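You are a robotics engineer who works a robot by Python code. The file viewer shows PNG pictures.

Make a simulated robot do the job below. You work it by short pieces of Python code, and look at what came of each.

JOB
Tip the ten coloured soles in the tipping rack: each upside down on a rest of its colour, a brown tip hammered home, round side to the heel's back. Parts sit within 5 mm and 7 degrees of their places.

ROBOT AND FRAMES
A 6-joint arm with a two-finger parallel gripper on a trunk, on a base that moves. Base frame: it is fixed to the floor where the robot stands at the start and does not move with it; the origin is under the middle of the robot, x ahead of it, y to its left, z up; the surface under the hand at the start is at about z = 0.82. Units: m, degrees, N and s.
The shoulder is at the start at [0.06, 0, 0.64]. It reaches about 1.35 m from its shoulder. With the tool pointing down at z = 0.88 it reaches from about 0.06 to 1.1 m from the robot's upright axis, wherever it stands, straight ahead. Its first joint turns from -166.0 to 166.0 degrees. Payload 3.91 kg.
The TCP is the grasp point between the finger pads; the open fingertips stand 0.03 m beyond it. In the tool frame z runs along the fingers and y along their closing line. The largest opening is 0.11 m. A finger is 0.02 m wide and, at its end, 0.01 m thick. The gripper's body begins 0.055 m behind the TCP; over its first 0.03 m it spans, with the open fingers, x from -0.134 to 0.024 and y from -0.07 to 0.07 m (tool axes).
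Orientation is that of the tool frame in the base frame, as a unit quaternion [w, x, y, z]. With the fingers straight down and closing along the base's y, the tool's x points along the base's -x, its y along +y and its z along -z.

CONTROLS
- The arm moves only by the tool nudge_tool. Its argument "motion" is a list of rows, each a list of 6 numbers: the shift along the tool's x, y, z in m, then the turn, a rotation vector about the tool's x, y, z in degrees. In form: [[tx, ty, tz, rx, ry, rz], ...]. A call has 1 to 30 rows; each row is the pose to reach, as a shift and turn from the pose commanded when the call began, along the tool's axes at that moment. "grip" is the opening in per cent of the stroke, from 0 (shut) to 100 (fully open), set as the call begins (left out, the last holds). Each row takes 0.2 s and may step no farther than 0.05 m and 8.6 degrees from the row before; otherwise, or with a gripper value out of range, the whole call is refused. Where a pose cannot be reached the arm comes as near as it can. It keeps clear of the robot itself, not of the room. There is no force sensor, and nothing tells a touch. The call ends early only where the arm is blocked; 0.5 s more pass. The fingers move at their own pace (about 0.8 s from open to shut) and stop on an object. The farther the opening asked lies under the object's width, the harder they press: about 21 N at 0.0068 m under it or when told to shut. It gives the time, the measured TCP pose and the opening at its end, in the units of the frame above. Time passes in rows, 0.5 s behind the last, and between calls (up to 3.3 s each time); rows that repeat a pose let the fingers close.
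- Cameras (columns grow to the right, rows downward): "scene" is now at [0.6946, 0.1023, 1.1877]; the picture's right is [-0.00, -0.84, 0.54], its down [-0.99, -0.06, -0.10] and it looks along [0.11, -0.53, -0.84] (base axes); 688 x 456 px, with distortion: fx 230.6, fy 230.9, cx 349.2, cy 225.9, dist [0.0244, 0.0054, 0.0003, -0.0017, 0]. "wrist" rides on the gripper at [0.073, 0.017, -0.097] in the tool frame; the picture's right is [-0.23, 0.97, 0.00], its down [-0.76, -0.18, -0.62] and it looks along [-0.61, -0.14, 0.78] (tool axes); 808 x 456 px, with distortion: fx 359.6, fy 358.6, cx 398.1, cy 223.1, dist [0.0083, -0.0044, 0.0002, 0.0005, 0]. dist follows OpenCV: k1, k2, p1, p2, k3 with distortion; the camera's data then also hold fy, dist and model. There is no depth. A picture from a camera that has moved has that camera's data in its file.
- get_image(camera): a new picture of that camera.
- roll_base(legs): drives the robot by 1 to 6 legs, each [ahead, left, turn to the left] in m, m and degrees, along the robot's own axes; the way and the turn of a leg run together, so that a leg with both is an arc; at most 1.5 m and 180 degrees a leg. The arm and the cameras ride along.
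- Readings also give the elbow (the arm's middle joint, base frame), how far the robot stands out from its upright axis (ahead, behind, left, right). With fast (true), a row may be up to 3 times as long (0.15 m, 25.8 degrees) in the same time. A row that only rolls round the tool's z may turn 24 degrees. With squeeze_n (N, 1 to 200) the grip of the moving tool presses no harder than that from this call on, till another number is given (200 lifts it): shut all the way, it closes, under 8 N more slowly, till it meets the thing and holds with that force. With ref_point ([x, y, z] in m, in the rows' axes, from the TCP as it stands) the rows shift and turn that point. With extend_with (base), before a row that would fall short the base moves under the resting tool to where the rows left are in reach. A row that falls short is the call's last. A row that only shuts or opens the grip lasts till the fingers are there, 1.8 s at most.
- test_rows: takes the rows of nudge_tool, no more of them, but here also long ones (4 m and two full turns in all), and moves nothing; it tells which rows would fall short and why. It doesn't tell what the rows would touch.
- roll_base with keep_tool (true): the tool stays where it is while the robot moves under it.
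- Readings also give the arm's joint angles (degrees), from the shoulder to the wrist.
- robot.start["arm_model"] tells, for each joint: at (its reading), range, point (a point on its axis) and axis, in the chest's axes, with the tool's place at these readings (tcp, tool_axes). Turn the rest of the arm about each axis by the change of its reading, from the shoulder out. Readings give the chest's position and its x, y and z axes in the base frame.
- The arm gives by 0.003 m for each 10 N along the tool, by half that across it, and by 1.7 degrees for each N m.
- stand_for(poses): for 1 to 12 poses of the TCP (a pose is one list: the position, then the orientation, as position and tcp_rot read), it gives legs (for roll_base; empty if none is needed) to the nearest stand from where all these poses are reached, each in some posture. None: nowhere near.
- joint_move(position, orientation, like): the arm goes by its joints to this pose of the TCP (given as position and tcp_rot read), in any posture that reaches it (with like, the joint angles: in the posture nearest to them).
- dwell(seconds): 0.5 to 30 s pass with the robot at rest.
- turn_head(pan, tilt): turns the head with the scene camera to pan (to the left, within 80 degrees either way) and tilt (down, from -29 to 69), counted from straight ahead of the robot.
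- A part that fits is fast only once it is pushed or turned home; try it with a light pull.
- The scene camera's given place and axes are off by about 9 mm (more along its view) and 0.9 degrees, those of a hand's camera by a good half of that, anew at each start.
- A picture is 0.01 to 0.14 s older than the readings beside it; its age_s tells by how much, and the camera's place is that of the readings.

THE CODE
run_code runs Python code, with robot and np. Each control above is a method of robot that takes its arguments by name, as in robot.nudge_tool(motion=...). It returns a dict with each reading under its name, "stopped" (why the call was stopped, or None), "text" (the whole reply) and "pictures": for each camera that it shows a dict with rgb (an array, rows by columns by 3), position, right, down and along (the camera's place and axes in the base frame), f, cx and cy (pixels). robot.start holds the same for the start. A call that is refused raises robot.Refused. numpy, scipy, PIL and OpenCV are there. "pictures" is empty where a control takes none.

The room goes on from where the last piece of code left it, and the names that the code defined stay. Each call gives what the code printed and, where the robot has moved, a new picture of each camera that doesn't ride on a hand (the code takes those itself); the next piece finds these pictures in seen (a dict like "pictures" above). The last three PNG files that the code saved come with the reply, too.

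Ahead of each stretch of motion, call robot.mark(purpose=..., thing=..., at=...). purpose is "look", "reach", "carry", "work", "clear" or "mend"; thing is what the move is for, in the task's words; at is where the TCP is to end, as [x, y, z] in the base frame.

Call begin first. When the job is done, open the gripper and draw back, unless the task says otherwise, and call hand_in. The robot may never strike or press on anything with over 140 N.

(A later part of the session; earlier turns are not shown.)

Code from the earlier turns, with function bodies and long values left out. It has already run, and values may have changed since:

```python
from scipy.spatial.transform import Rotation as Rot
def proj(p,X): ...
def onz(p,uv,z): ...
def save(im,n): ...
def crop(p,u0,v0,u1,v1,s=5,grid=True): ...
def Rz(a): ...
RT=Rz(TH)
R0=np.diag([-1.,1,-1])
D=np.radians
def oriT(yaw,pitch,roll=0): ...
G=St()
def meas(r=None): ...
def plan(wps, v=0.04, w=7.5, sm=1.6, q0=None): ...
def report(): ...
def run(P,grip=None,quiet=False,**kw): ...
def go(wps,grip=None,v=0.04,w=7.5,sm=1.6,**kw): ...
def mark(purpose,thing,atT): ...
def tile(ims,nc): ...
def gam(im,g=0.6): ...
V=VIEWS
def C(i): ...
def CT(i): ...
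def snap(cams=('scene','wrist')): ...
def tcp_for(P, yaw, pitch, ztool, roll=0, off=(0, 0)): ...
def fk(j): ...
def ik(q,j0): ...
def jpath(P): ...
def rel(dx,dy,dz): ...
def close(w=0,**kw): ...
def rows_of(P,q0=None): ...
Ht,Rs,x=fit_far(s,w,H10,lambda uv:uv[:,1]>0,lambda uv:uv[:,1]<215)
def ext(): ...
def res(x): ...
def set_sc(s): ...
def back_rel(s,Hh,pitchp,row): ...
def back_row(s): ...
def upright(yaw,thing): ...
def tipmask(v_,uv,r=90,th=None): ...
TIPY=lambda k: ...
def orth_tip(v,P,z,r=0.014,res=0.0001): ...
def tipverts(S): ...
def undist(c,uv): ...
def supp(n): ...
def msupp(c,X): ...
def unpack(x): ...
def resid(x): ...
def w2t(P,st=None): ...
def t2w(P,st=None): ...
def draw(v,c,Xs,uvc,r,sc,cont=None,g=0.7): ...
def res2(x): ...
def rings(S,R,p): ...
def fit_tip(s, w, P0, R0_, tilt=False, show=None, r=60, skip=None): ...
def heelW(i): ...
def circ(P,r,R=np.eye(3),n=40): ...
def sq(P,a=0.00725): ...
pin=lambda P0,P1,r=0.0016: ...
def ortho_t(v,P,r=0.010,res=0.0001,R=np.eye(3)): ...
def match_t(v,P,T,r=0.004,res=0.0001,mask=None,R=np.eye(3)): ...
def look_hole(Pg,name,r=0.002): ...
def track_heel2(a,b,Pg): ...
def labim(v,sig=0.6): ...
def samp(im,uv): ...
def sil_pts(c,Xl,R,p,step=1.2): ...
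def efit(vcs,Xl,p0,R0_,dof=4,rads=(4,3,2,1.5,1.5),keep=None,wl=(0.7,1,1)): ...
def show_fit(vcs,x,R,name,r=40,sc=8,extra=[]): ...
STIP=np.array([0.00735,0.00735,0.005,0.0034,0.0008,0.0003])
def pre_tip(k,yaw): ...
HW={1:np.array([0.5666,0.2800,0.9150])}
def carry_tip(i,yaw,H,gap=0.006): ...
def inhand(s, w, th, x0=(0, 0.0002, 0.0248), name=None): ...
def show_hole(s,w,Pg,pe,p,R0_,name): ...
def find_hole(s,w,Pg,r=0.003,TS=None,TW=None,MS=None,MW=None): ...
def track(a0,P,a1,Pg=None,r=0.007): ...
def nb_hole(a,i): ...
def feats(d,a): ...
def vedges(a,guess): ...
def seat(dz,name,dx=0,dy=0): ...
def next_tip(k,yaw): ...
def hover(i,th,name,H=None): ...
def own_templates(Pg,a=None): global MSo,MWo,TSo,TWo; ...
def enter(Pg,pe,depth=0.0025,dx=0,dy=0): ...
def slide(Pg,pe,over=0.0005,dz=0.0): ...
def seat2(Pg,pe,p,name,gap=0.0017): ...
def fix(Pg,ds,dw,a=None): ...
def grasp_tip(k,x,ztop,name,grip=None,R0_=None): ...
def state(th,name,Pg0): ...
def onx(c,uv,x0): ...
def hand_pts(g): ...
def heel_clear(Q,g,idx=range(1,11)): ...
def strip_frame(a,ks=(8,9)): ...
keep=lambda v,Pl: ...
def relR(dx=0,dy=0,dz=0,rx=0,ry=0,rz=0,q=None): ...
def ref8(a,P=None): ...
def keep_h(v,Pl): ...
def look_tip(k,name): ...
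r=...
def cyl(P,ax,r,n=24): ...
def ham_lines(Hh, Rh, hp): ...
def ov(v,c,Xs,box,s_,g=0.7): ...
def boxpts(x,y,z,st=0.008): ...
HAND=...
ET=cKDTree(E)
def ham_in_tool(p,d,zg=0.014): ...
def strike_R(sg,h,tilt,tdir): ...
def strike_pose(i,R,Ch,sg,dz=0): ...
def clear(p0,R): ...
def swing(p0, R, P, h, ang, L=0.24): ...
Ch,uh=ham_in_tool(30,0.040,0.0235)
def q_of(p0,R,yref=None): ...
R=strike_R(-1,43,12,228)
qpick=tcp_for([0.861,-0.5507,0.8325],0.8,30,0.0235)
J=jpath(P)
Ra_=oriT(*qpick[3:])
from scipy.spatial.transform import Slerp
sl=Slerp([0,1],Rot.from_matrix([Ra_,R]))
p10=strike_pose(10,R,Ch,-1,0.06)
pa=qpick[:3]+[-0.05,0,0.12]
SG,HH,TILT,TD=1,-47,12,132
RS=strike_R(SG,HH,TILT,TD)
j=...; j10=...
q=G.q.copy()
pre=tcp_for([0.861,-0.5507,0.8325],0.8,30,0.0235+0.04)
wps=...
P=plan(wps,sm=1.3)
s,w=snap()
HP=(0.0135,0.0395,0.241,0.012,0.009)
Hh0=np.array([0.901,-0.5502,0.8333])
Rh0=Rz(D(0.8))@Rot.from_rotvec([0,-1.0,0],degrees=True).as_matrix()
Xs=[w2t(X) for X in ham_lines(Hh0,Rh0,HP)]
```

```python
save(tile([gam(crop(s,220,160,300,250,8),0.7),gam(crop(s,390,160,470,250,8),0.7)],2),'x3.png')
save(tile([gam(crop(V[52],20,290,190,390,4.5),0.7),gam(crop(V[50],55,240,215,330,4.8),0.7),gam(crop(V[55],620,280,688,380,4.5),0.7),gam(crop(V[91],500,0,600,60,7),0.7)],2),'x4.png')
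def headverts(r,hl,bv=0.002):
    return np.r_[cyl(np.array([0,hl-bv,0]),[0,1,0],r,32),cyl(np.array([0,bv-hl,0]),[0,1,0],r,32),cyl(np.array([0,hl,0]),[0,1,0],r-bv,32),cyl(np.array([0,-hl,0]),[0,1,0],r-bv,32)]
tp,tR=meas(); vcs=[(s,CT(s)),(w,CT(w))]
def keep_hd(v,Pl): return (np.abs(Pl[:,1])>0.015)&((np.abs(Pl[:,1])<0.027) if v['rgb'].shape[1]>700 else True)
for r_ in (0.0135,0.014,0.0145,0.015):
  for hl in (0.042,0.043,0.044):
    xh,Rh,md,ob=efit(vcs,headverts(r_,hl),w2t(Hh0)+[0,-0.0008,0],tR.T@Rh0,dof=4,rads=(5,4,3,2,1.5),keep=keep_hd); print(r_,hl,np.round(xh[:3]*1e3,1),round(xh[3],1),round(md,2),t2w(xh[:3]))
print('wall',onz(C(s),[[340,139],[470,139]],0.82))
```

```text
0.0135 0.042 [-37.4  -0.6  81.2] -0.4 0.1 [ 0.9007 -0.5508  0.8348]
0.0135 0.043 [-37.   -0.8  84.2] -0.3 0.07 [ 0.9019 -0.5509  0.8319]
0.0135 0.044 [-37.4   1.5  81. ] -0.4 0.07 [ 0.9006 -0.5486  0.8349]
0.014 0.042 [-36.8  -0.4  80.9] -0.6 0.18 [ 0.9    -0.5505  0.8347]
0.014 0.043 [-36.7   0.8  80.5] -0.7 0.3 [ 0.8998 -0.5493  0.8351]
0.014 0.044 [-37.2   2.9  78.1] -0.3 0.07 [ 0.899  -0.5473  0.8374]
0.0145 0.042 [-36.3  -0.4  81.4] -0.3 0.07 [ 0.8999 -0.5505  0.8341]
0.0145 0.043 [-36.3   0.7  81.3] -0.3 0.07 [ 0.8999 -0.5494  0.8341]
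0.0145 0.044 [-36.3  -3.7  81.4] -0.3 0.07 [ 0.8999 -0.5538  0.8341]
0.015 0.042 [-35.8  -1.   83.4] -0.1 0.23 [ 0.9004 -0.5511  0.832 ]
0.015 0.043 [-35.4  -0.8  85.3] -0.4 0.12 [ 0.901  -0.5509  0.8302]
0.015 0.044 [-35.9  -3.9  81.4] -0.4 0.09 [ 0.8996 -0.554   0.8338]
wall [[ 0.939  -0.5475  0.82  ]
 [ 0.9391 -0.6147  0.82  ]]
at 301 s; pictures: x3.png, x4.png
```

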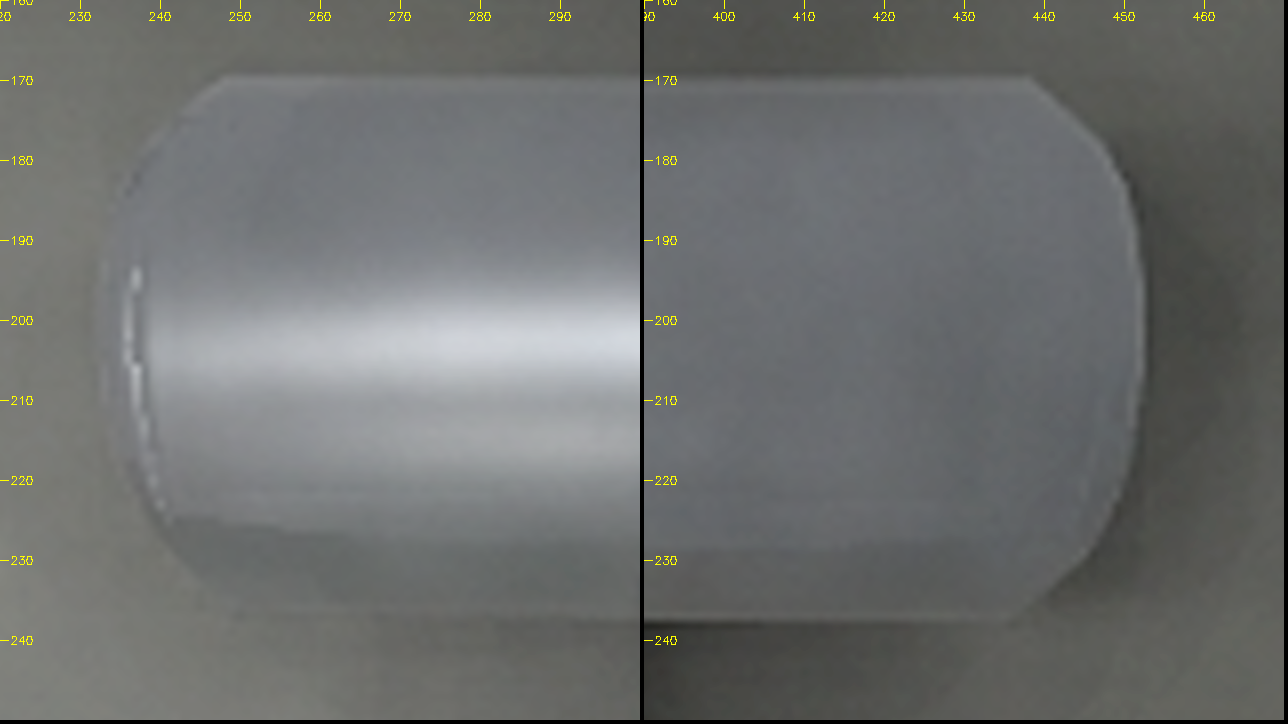

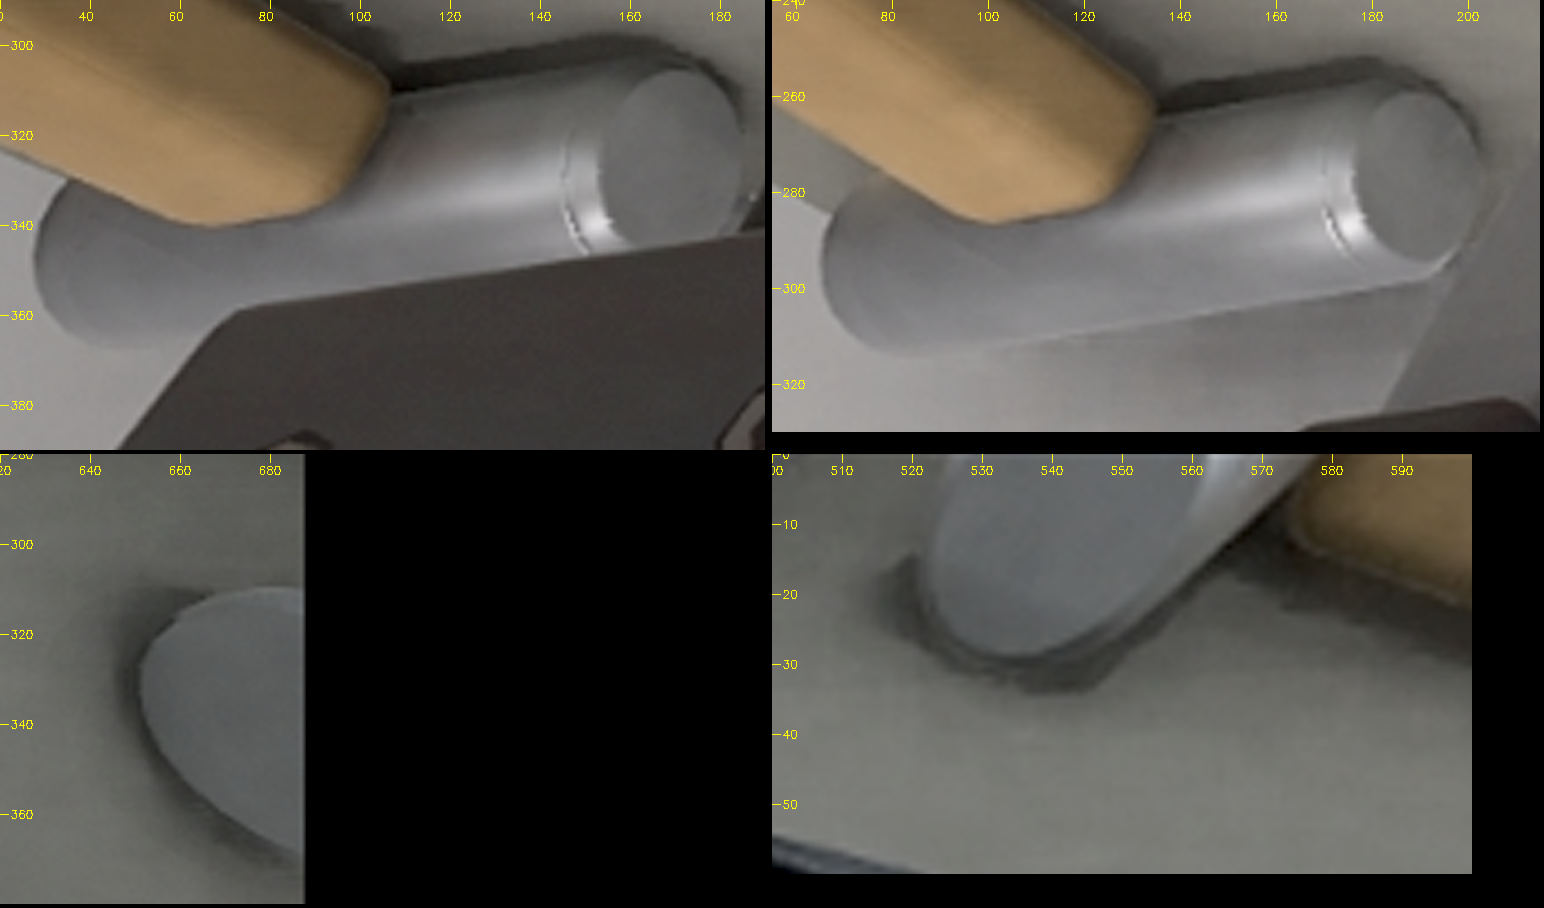

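```python
HL=0.0425; HV=headverts(0.0145,HL,0.0025)
xh,Rh,md,ob=efit(vcs,HV,np.array([-0.0363,-0.0004,0.0814]),tR.T@Rh0,dof=4,rads=(3,2,1.5),keep=keep_hd); print(xh,md); HAM0=(t2w(xh[:3]),tR@Rh)
goal=np.array([-0.0353,0,0.0422]); d=xh[:3]-goal
go([rel(d[0],d[1],d[2]-0.012),rel(*d)],v=0.02,sm=1.0)
s,w=snap(); set_sc(s); vcs=[(s,CT(s)),(w,CT(w))]
def keep_hd(v,Pl): return (np.abs(Pl[:,1])>0.015)&((np.abs(Pl[:,1])<0.022) if v['rgb'].shape[1]>700 else True)
xh,Rh,md,ob=efit(vcs,HV,goal,Rh,dof=4,rads=(7,5,4,3,2,1.5),keep=keep_hd); print(s['id'],np.round(xh[:3]*1e3,1),xh[3],md)
Xs=ham_lines(xh[:3],Rh,(0.0145,0.040,0.241,0.0115,0.009))
save(tile([ov(s,CT(s),Xs,(130,100,560,456),1.9),ov(w,CT(w),Xs,(200,0,620,356),1.9)],2),'x5.png')
assert np.abs(xh[:3]-goal).max()<0.003
close(); qham=G.q.copy()
```

```text
[-0.0363 -0.0002  0.0815 -0.3058] 0.06937726998253749
t 302.2 at [ 0.8489 -0.5503  0.8526] [ 0.7 30.2  0.2] err mm [-0.9  0.7 -1.4] deg [-0.1  0.2  0.2] grip 0.044 j [58.7, 31.3, 0.0, 72.6, 23.7, 54.5, -50.6] stop None
263 [-34.9  -1.4  41.9] 0.10193647845724146 0.1836009536915837
t 302.7 at [ 0.849  -0.5508  0.8527] [ 0.6 30.   0.2] err mm [-0.8  0.2 -1.3] deg [-0.2  0.   0.2] grip 0.0241 j [58.7, 31.4, 0.0, 72.5, 23.6, 54.5, -50.6] stop None
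at 303 s; pictures: scene, x5.png
```

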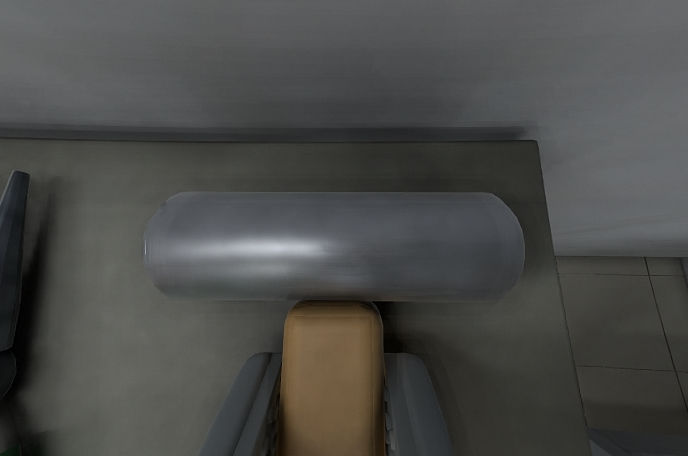

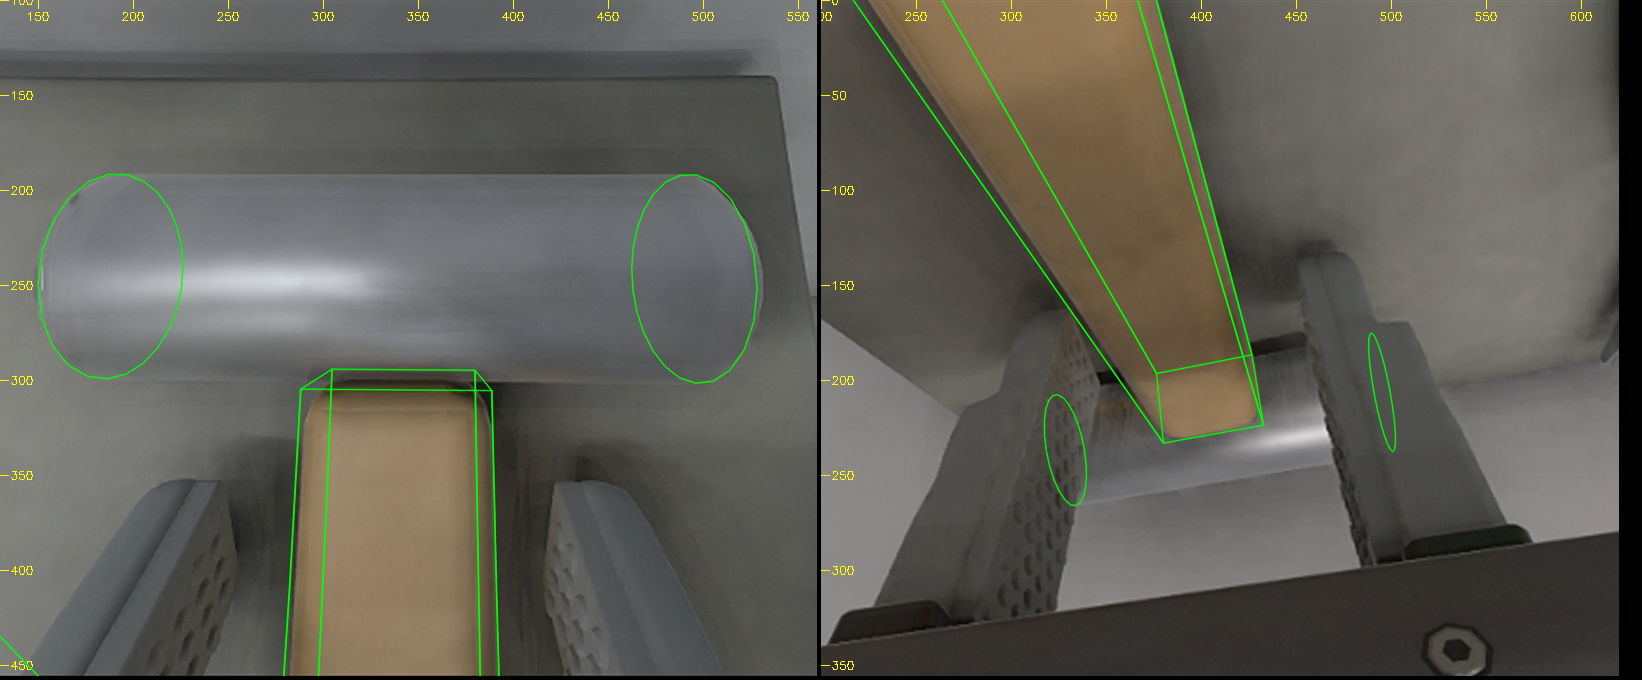

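```python
q=G.q.copy(); up=q+[-0.04,0,0.16,0,0,0]; mark('carry','hammer',up)
go([np.r_[q+[-0.003,0,0.025,0,0,0],0.012],up],v=0.03,sm=1.6)
def keep_hd(v,Pl): return ((np.abs(Pl[:,1])>0.016) if v['rgb'].shape[1]<700 else (np.abs(Pl[:,1]-0.0)<0.009)&(Pl@np.array([0,0,1.])>0))
def ham_pose(name=None,x0=None,R0_=None,s=None,w=None):
    global xh,Rh
    if s is None: s,w=snap(); set_sc(s)
    vcs=[(s,CT(s)),(w,CT(w))]
    HV2=headverts(0.0145,HL,0.0025); HV2=np.r_[HV2]
    xh,Rh,md,ob=efit(vcs,HV2,xh[:3] if x0 is None else x0,Rh if R0_ is None else R0_,dof=4,rads=(7,5,4,3,2,1.5),keep=keep_hd); print(s['id'],'hammer head',np.round(xh[:3]*1e3,1),round(xh[3],1),round(md,2),'axis',np.round(Rh[:,1],3))
    if name:
        Xs=ham_lines(xh[:3],Rh,(0.0145,0.040,0.241,0.0122,0.009))
        save(tile([ov(s,CT(s),Xs,(100,100,640,456),1.7),ov(w,CT(w),Xs,(150,0,620,356),1.7)],2),name)
    return s,w
s,w=ham_pose('x6.png',x0=np.array([-0.0349,0.0002,0.0419]))
```

```text
t 305.0 at [ 0.8085 -0.5495  1.0119] [ 0.7 29.9  0.4] err mm [-1.3  1.5 -2.1] deg [-0.1 -0.1  0.4] grip 0.0241 j [60.4, 27.2, 0.0, 62.5, 21.3, 68.5, -46.2] stop None
265 hammer head [-34.9   0.   42. ] 0.0 0.24 axis [-0.     1.     0.003]
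at 305 s; pictures: scene, x6.png
```

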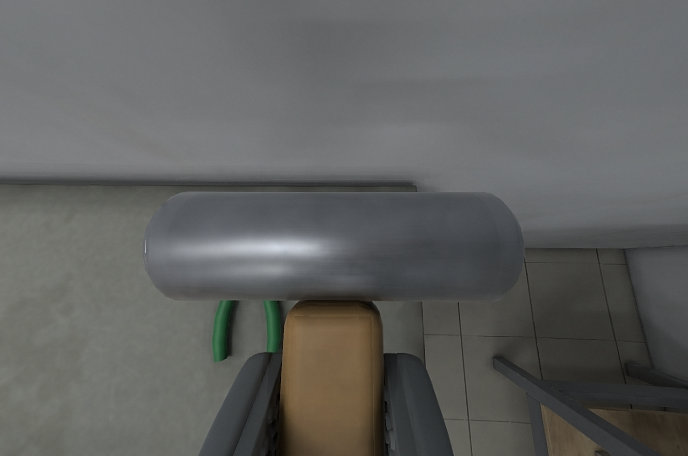

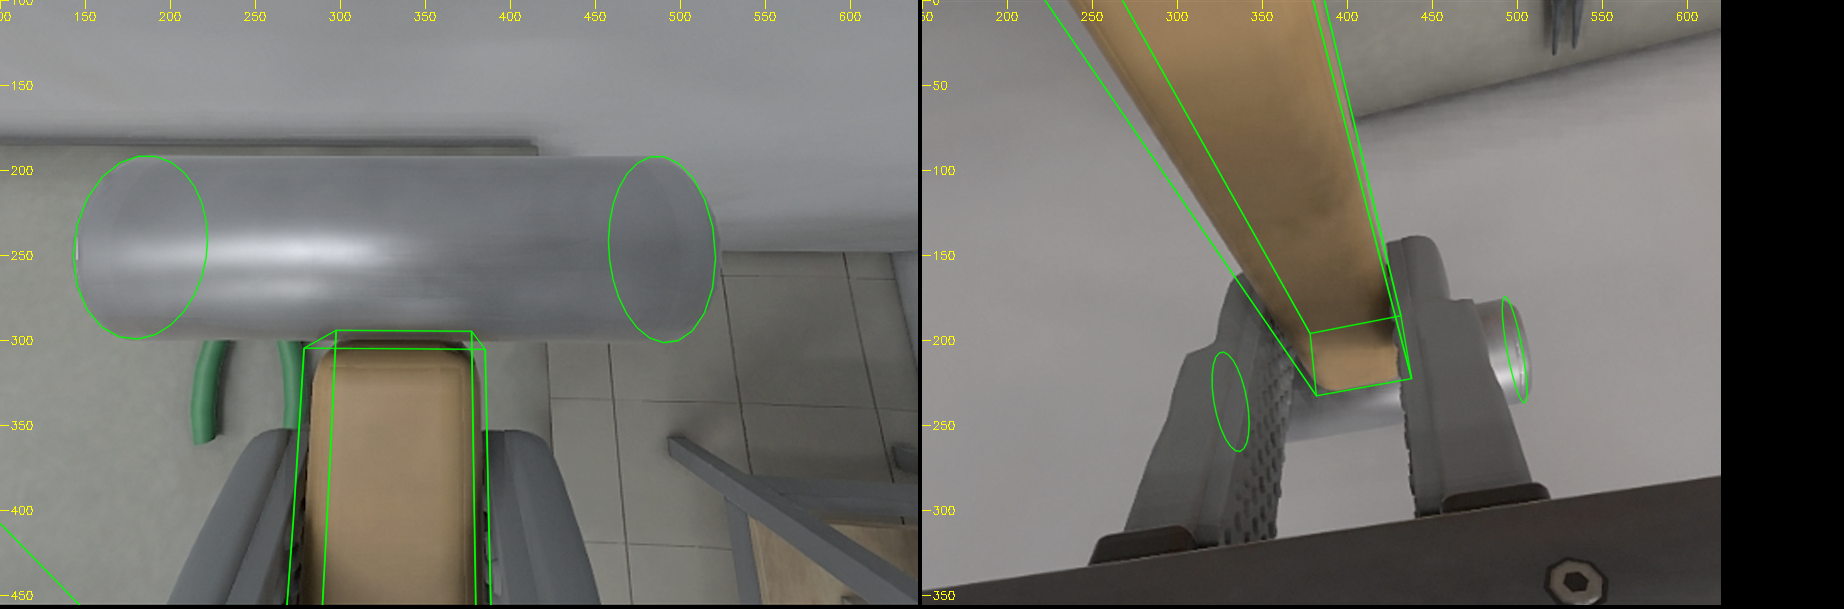

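```python
HL=0.043; Ch=np.array([-0.0349,-0.0002,0.042]); uh=np.array([-np.cos(D(31)),0,np.sin(D(31))])
RhT=np.c_[uh,[0,1,0],np.cross(uh,[0,1,0])]
HAMP={'hhead':np.r_[[p_ for y_ in np.linspace(-HL,HL,9) for p_ in cyl(np.array([0,y_,0]),[0,1,0],0.0145,12)]]@RhT.T+Ch,'handle':boxpts((-0.241,-0.0145),(-.012,.012),(-.009,.009),0.008)@RhT.T+Ch}
def clear2(p0,R): 
    c=clear(p0,R); c.update({k:ET.query(v@R.T+p0)[0].min() for k,v in HAMP.items()}); return c
def lowest(p0,R): return min((v@R.T+p0)[:,2].min() for v in list(HAND.values())+list(HAMP.values()))
def TP(i): return np.r_[HW[i][:2],0.9205]
def sw(i,ang,off=np.zeros(3)):
    p0=strike_pose(i,RS,Ch,SG)+off; return q_of(*swing(p0,RS,TP(i)+off,HH,ang))
qh=sw(10,7); jh,e=ik(qh,j10); j0=np.array(G.last['joint angles']); print(qh,np.round(jh),j0)
N=24; ts=(1-np.cos(np.pi*np.arange(1,N+1)/N))/2
for t in ts[::2]:
    jj=j0+(jh-j0)*t; p_,R_=fk(jj); c=clear2(p_,R_); k=min(c,key=c.get); print(round(t,2),np.round(p_,3),np.round(jj[4:]),k,int(c[k]*1e3),round(lowest(p_,R_),3))
```

```text
[   0.5752   -0.4943    0.9981 -136.9963   -0.209    85.0018] [ 63.  -2.   0. 121.   8. -23.  83.] [ 60.4  27.2   0.   62.5  21.3  68.5 -46.2]
0.0 [ 0.804 -0.547  1.017] [ 21.  68. -46.] head 56 0.984
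0.04 [ 0.801 -0.55   1.016] [ 21.  65. -41.] head 59 0.983
0.1 [ 0.793 -0.555  1.013] [ 20.  59. -33.] handle 62 0.976
0.2 [ 0.779 -0.56   1.009] [ 19.  51. -21.] handle 51 0.959
0.31 [ 0.759 -0.564  1.006] [17. 40. -6.] handle 44 0.941
0.43 [ 0.733 -0.564  1.003] [15. 29. 10.] handle 66 0.927
0.57 [ 0.702 -0.559  1.001] [14. 17. 27.] handle 72 0.923
0.69 [ 0.668 -0.548  1.   ] [12.  5. 43.] body 59 0.931
0.8 [ 0.636 -0.533  1.   ] [10. -5. 58.] body 40 0.948
0.9 [ 0.608 -0.517  0.999] [  9. -14.  70.] body 29 0.95
0.96 [ 0.587 -0.503  0.999] [  8. -20.  78.] body 27 0.947
1.0 [ 0.577 -0.495  0.998] [  8. -23.  83.] hhead 29 0.945
at 305 s; pictures: none, as the robot has not moved
```

```python
def jmove(q,like):
    Rb=RT@oriT(*q[3:6]); qq=Rot.from_matrix(Rb).as_quat()
    r=robot.joint_move(position=[float(a) for a in RT@q[:3]],orientation=[float(qq[3]),float(qq[0]),float(qq[1]),float(qq[2])],like=[float(a) for a in like])
    G.last=r; G.q=np.array(q,float); report()
    if r['stopped']: print(r['text']); raise RuntimeError(r['stopped'])
qh=sw(10,8); jh,e=ik(qh,j10); mark('carry','hammer',qh)
jmove(qh,jh); print(G.last['text'])
s,w=ham_pose('x7.png'); save(tile([s['rgb'],w['rgb']],2),'x8.png')
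```

```text
Traceback (most recent call last):
  File "code161", line 7, in <module>
    jmove(qh,jh); print(G.last['text'])
    ~~~~~^^^^^^^
  File "code161", line 3, in jmove
    r=robot.joint_move(position=[float(a) for a in RT@q[:3]],orientation=[float(qq[3]),float(qq[0]),float(qq[1]),float(qq[2])],like=[float(a) for a in like])
Refused: it found no way there; nothing moved
at 305 s; pictures: scene
```

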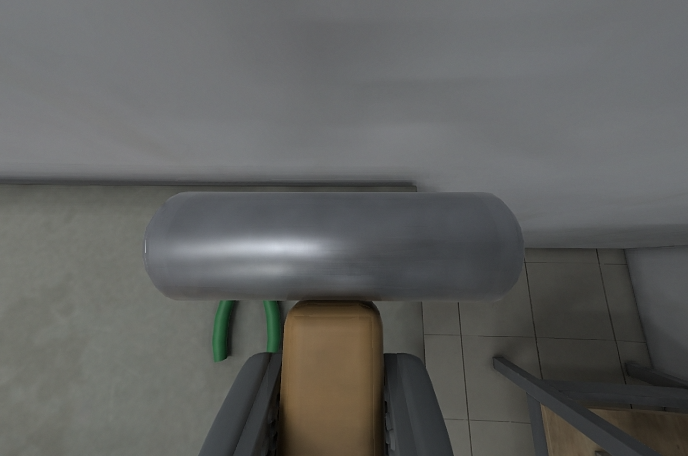

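```python
def trans_rows(j0,j1,q0,N,bump=0.025):
    p0_,R0f=fk(j0); dp=q0[:3]-p0_; dR=Rot.from_matrix(oriT(*q0[3:6])@R0f.T).as_rotvec()
    tt=np.arange(1,N+1)/N; ts=np.array([np.clip(np.linspace(t*(1+0.12)-0.12,t*(1+0.12),21),0,1).mean() for t in tt]); P=[]
    for t in ts:
        p_,R_=fk(j0+(j1-j0)*t); P.append(q_of(p_+dp*(1-t)+[0,0,bump*np.sin(np.pi*t)],Rot.from_rotvec(dR*(1-t)).as_matrix()@R_))
    return np.array(P)
P=trans_rows(j0,jh,G.q,22,0.0)
rows=rows_of(P); Rs=[oriT(*G.q[3:])]+[oriT(*p_[3:]) for p_ in P]
print([round(np.degrees(Rot.from_matrix(a.T@b).magnitude()),1) for a,b in zip(Rs[:-1],Rs[1:])])
r=robot.test_rows(motion=rows); print(r['text'])
print(np.round(jpath(P)[:,4:],0).T)
```

```text
Traceback (most recent call last):
  File "code162", line 7, in <module>
    P=trans_rows(j0,jh,G.q,22,0.0)
  File "code162", line 5, in trans_rows
    p_,R_=fk(j0+(j1-j0)*t); P.append(q_of(p_+dp*(1-t)+[0,0,bump*np.sin(np.pi*t)],Rot.from_rotvec(dR*(1-t)).as_matrix()@R_))
                                     ~~~~^^^^^^^^^^^^^^^^^^^^^^^^^^^^^^^^^^^^^^^^^^^^^^^^^^^^^^^^^^^^^^^^^^^^^^^^^^^^^^^^^
  File "code154", line 7, in q_of
    assert np.allclose(oriT(*q[3:]),R,atol=1e-6); return q
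           ~~~~~~~~~~~^^^^^^^^^^^^^^^^^^^^^^^^^^
AssertionError
at 305 s; pictures: none, as the robot has not moved
```

```python
def q_of(p0,R,yref=None):
    r=Rot.from_matrix(R@R0.T).as_euler('ZYX',degrees=True); q=np.r_[p0,r[0],-r[1],r[2]]
    assert np.allclose(oriT(*q[3:]),R,atol=2e-3); return q
P=trans_rows(j0,jh,G.q,22,0.0)
rows=rows_of(P); Rs=[oriT(*G.q[3:])]+[oriT(*p_[3:]) for p_ in P]
print([float(round(np.degrees(Rot.from_matrix(a.T@b).magnitude()),1)) for a,b in zip(Rs[:-1],Rs[1:])])
r=robot.test_rows(motion=rows); print(r['text'])
print(np.round(jpath(P)[:,4:],0).T)
```

```text
[1.8, 4.9, 7.4, 7.6, 7.5, 7.5, 7.4, 7.3, 7.2, 7.2, 7.1, 7.0, 7.0, 6.9, 6.9, 6.8, 6.8, 6.8, 6.8, 6.5, 4.3, 1.5]
every row is in reach
[[ 21.  21.  20.  19.  18.  18.  17.  16.  16.  15.  14.  14.  13.  12.  11.  11.  10.   9.   9.   8.   8.   7.]
 [ 68.  65.  60.  55.  50.  46.  41.  36.  31.  27.  22.  17.  13.   8.   3.  -2.  -6. -11. -16. -20. -23. -24.]
 [-45. -40. -34. -27. -21. -14.  -8.  -1.   6.  12.  19.  25.  32.  39.  45.  51.  58.  65.  72.  78.  82.  84.]
 [  0.   0.   0.   0.   0.   0.   0.   0.   0.   0.   0.   0.   0.   0.   0.   0.   0.   0.   0.   0.   0.   0.]]
at 305 s; pictures: scene
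```

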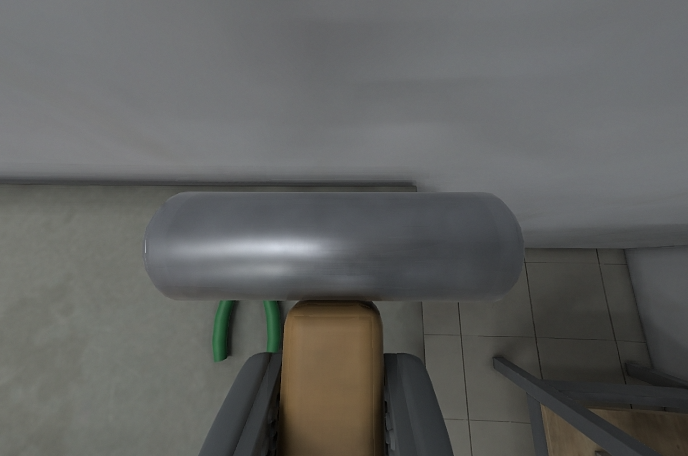

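```python
qh=sw(10,8,np.array([0,0,0.025])); jh,e=ik(qh,j10)
P=trans_rows(j0,jh,G.q,22,0.0); print(robot.test_rows(motion=rows_of(P))['text'],min(min(clear2(p_[:3],oriT(*p_[3:])).values()) for p_ in P))
mark('carry','hammer',qh)
run(P); print(G.last['text'])
s,w=ham_pose('x7.png'); save(tile([s['rgb'],w['rgb']],2),'x8.png')
```

```text
every row is in reach 0.04986044875198326
t 310.1 at [ 0.574  -0.4917  1.0256] [-137.1   -0.5   85.9] err mm [-0.3  1.5 -1. ] deg [-0.1 -0.3 -0.1] grip 0.0241 j [62.9, -3.8, 0.0, 119.2, 8.6, -21.6, 82.6] stop None
time_s: 310.1
position: [0.3826, -0.6518, 1.0256]
tcp_rot: [0.666, 0.717, 0.149, 0.144]
grip_width: 0.0241
joint angles: [62.9, -3.8, 0.0, 119.2, 8.6, -21.6, 82.6]
elbow: [0.0637, -0.0054, 1.2334]
joints allow a turn about the tool's z of: [90.0, -250.0]
robot x, y, heading: [0.0026, 0.0002, -0.2]
stands out: [0.429, 0.305, 0.305, 0.685]
chest position: [0.0614, -0.0015, 0.6397]
chest axes: [[1.0, 0.0, -0.0019], [0.0, 1.0, 0.0019], [0.0019, -0.0019, 1.0]]
head pan, tilt: [0.0, 20.1]
267 hammer head [-34.7   0.1  42.6] -0.0 0.38 axis [-0.001  1.     0.003]
at 310 s; pictures: scene, x7.png, x8.png
```

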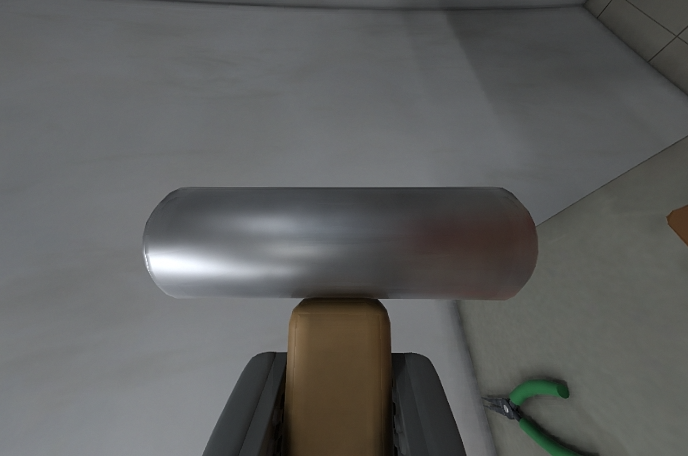

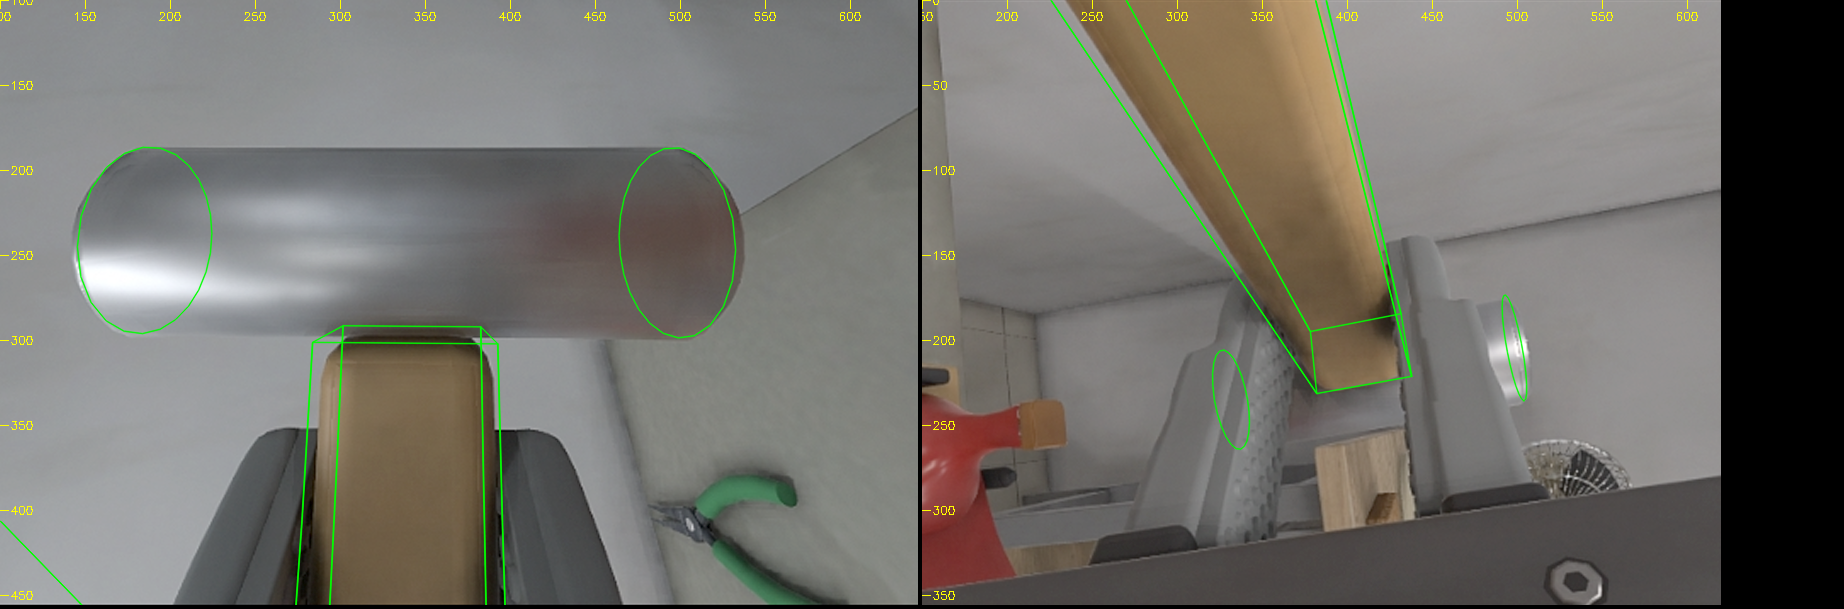

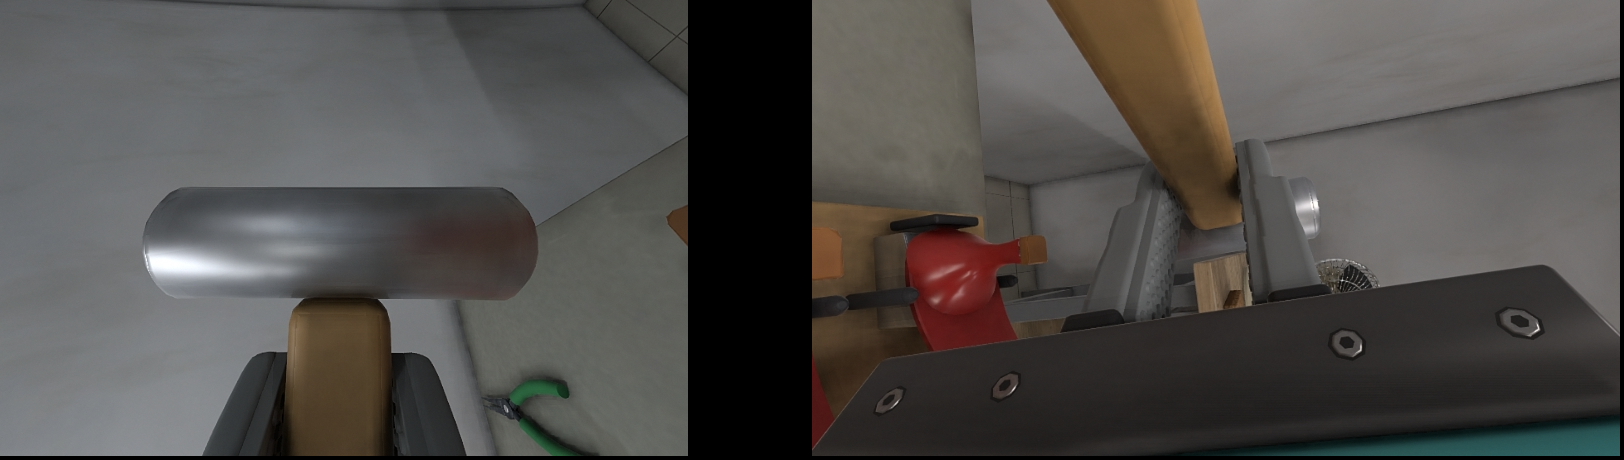

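```python
import inspect
print(G.q, meas())
print({i:np.round(HW[i],4).tolist() for i in HW})
```

```text
[   0.5742   -0.4933    1.0266 -136.9927   -0.2089   86.0018] (array([ 0.574 , -0.4917,  1.0256]), array([[ 0.7324,  0.0431,  0.6795],
       [ 0.6808, -0.0582, -0.7302],
       [ 0.008 ,  0.9974, -0.072 ]]))
{1: [0.5666, 0.28, 0.915], 2: [0.5669, 0.1859, 0.9152], 3: [0.5687, 0.0963, 0.9153], 4: [0.571, 0.0027, 0.9147], 5: [0.5703, -0.0879, 0.9143], 6: [0.5727, -0.1801, 0.9155], 7: [0.573, -0.2725, 0.9145], 8: [0.5747, -0.3647, 0.9162], 9: [0.5748, -0.4566, 0.9147], 10: [0.5771, -0.5473, 0.915]}
at 310 s; pictures: none, as the robot has not moved
```

```python
s,w=ham_pose('h_aim0.png')
print(Ch, xh, Rh)
for a in [20,15,10,8,4,2,0,-2,-4]:
    q=sw(10,a); R_=oriT(*q[3:]); F=q[:3]+R_@(Ch+[0,-HL,0]); print(a,np.round(q,4),np.round(F,4),np.round(R_[:,1],3))
save(tile([gam(s['rgb'],0.7),gam(w['rgb'],0.7)],1),'h_aim0b.png')
print(G.last['text'])
```

```text
269 hammer head [-34.7   0.1  42.6] 0.0 0.39 axis [-0.001  1.     0.003]
[-0.0349 -0.0002  0.042 ] [-0.0347  0.0001  0.0426  0.    ] [[-0.8754 -0.001  -0.4834]
 [-0.0023  1.      0.0022]
 [ 0.4834  0.003  -0.8754]]
20 [   0.5598   -0.4778    1.0411 -136.9494   -0.2028   98.0019] [ 0.5669 -0.5363  1.004 ] [-0.098  0.099  0.99 ]
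15 [   0.5665   -0.485     1.0252 -136.9673   -0.2065   93.0019] [ 0.5712 -0.541   0.9841] [-0.038  0.036  0.999]
10 [   0.5722   -0.4911    1.0085 -136.9854   -0.2085   88.0018] [ 0.5744 -0.5444  0.9637] [ 0.021 -0.028  0.999]
8 [   0.5742   -0.4933    1.0016 -136.9927   -0.2089   86.0018] [ 0.5754 -0.5454  0.9554] [ 0.045 -0.053  0.998]
4 [   0.5778   -0.497     0.9875 -137.0073   -0.2089   82.0018] [ 0.5766 -0.5467  0.9388] [ 0.092 -0.104  0.99 ]
2 [   0.5793   -0.4987    0.9804 -137.0146   -0.2085   80.0018] [ 0.577  -0.5471  0.9304] [ 0.116 -0.129  0.985]
0 [   0.5806   -0.5001    0.9732 -137.0218   -0.2079   78.0018] [ 0.5771 -0.5473  0.9221] [ 0.139 -0.155  0.978]
-2 [   0.5818   -0.5014    0.9659 -137.0291   -0.207    76.0018] [ 0.577  -0.5472  0.9137] [ 0.162 -0.179  0.97 ]
-4 [   0.5828   -0.5024    0.9585 -137.0363   -0.2059   74.0017] [ 0.5768 -0.5469  0.9053] [ 0.185 -0.204  0.961]
time_s: 310.1
position: [0.3826, -0.6518, 1.0256]
tcp_rot: [0.666, 0.717, 0.149, 0.144]
grip_width: 0.0241
joint angles: [62.9, -3.8, 0.0, 119.2, 8.6, -21.6, 82.6]
elbow: [0.0637, -0.0054, 1.2334]
joints allow a turn about the tool's z of: [90.0, -250.0]
robot x, y, heading: [0.0026, 0.0002, -0.2]
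stands out: [0.429, 0.305, 0.305, 0.685]
chest position: [0.0614, -0.0015, 0.6397]
chest axes: [[1.0, 0.0, -0.0019], [0.0, 1.0, 0.0019], [0.0019, -0.0019, 1.0]]
head pan, tilt: [0.0, 20.1]
at 310 s; pictures: h_aim0.png, h_aim0b.png
```

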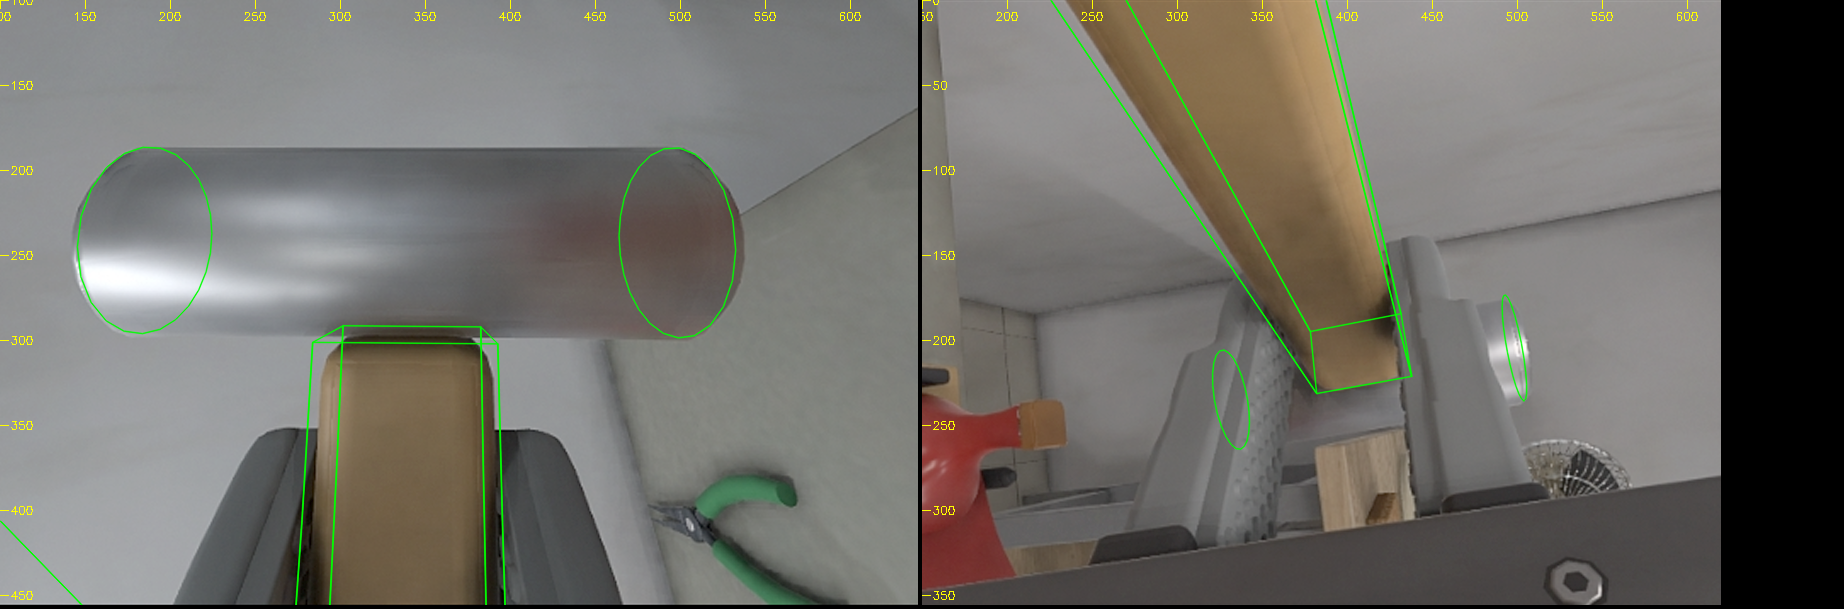

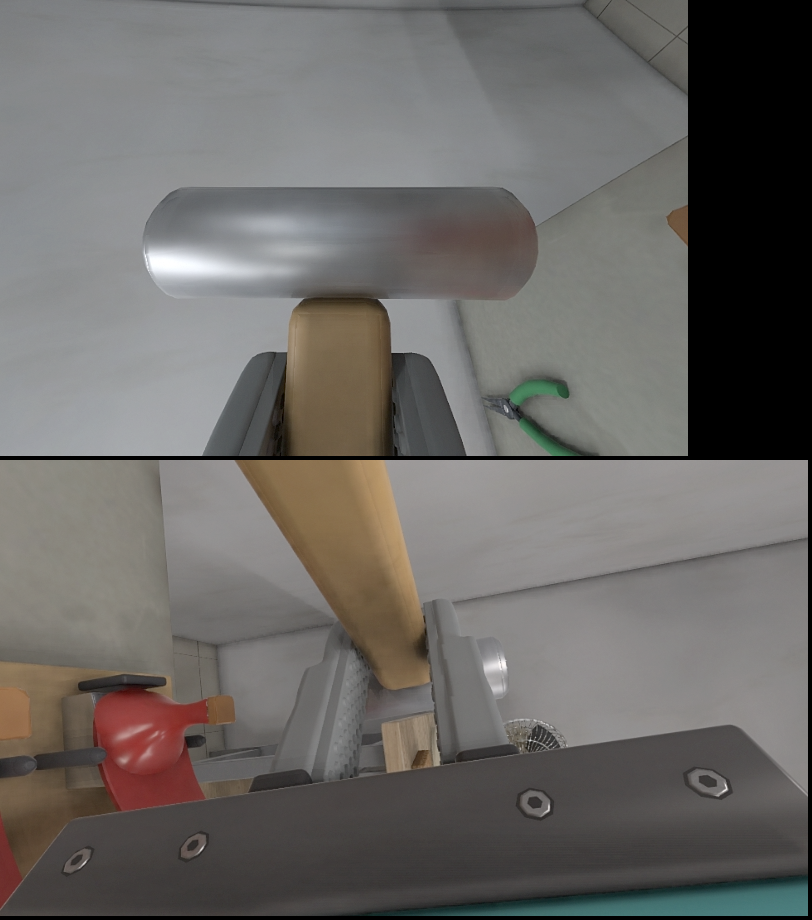

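```python
print(STIP)
u=proj(C(w),TP(10)[None]); print(u)
save(gam(crop(w,180,215,270,285,12,True),0.7),'h_t10_before.png')
```

```text
[0.0073 0.0073 0.005  0.0034 0.0008 0.0003]
[[225.6912 247.7503]]
at 310 s; pictures: h_t10_before.png
```

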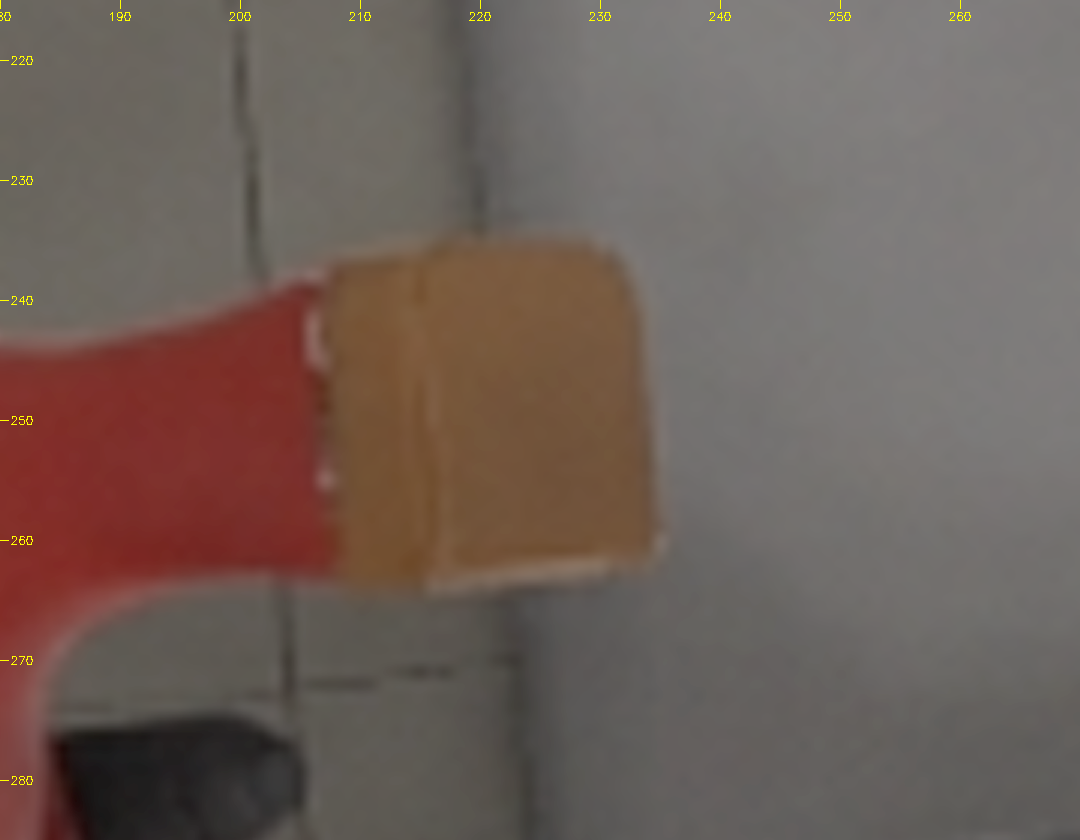

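```python
q=sw(10,4); mark('work','hammer tip 10 home',q)
run(plan([q],v=0.025))
def aim(i,name=None,s=None,w=None):
    if s is None: s,w=snap(); set_sc(s)
    vcs=[(s,CT(s)),(w,CT(w))]; tp,tR=meas()
    p0=w2t(TP(i)); R0_=tR.T
    x,R_,md,ob=efit(vcs,tipverts(STIP),p0,R0_,dof=4,rads=(8,6,4,3,2,1.5))
    pw=t2w(x[:3]); print(s['id'],'tip',i,'tool',np.round(x[:3]*1e3,1),'world-TP',np.round((pw-TP(i))*1e3,1),'yaw',round(x[3],1),'md',round(md,2))
    if name: show_fit(vcs,x,R_,name,r=45,sc=8)
    return s,w,x,pw
s,w,x,pw=aim(10,'h_a10.png')
save(tile([gam(s['rgb'],0.7),gam(w['rgb'],0.7)],1),'h_a10b.png')
```

```text
t 311.3 at [ 0.5772 -0.4965  0.9872] [-137.1   -0.2   81.8] err mm [-0.6  0.5 -0.3] deg [-0.1 -0.  -0.2] grip 0.0241 j [63.0, -2.4, 0.0, 120.3, 9.0, -20.1, 82.4] stop None
271 tip 10 tool [-36.5 -60.8  47.3] world-TP [-0.5 -1.8 -0.4] yaw 1.0 md 0.22
at 311 s; pictures: scene, h_a10.png, h_a10b.png
```

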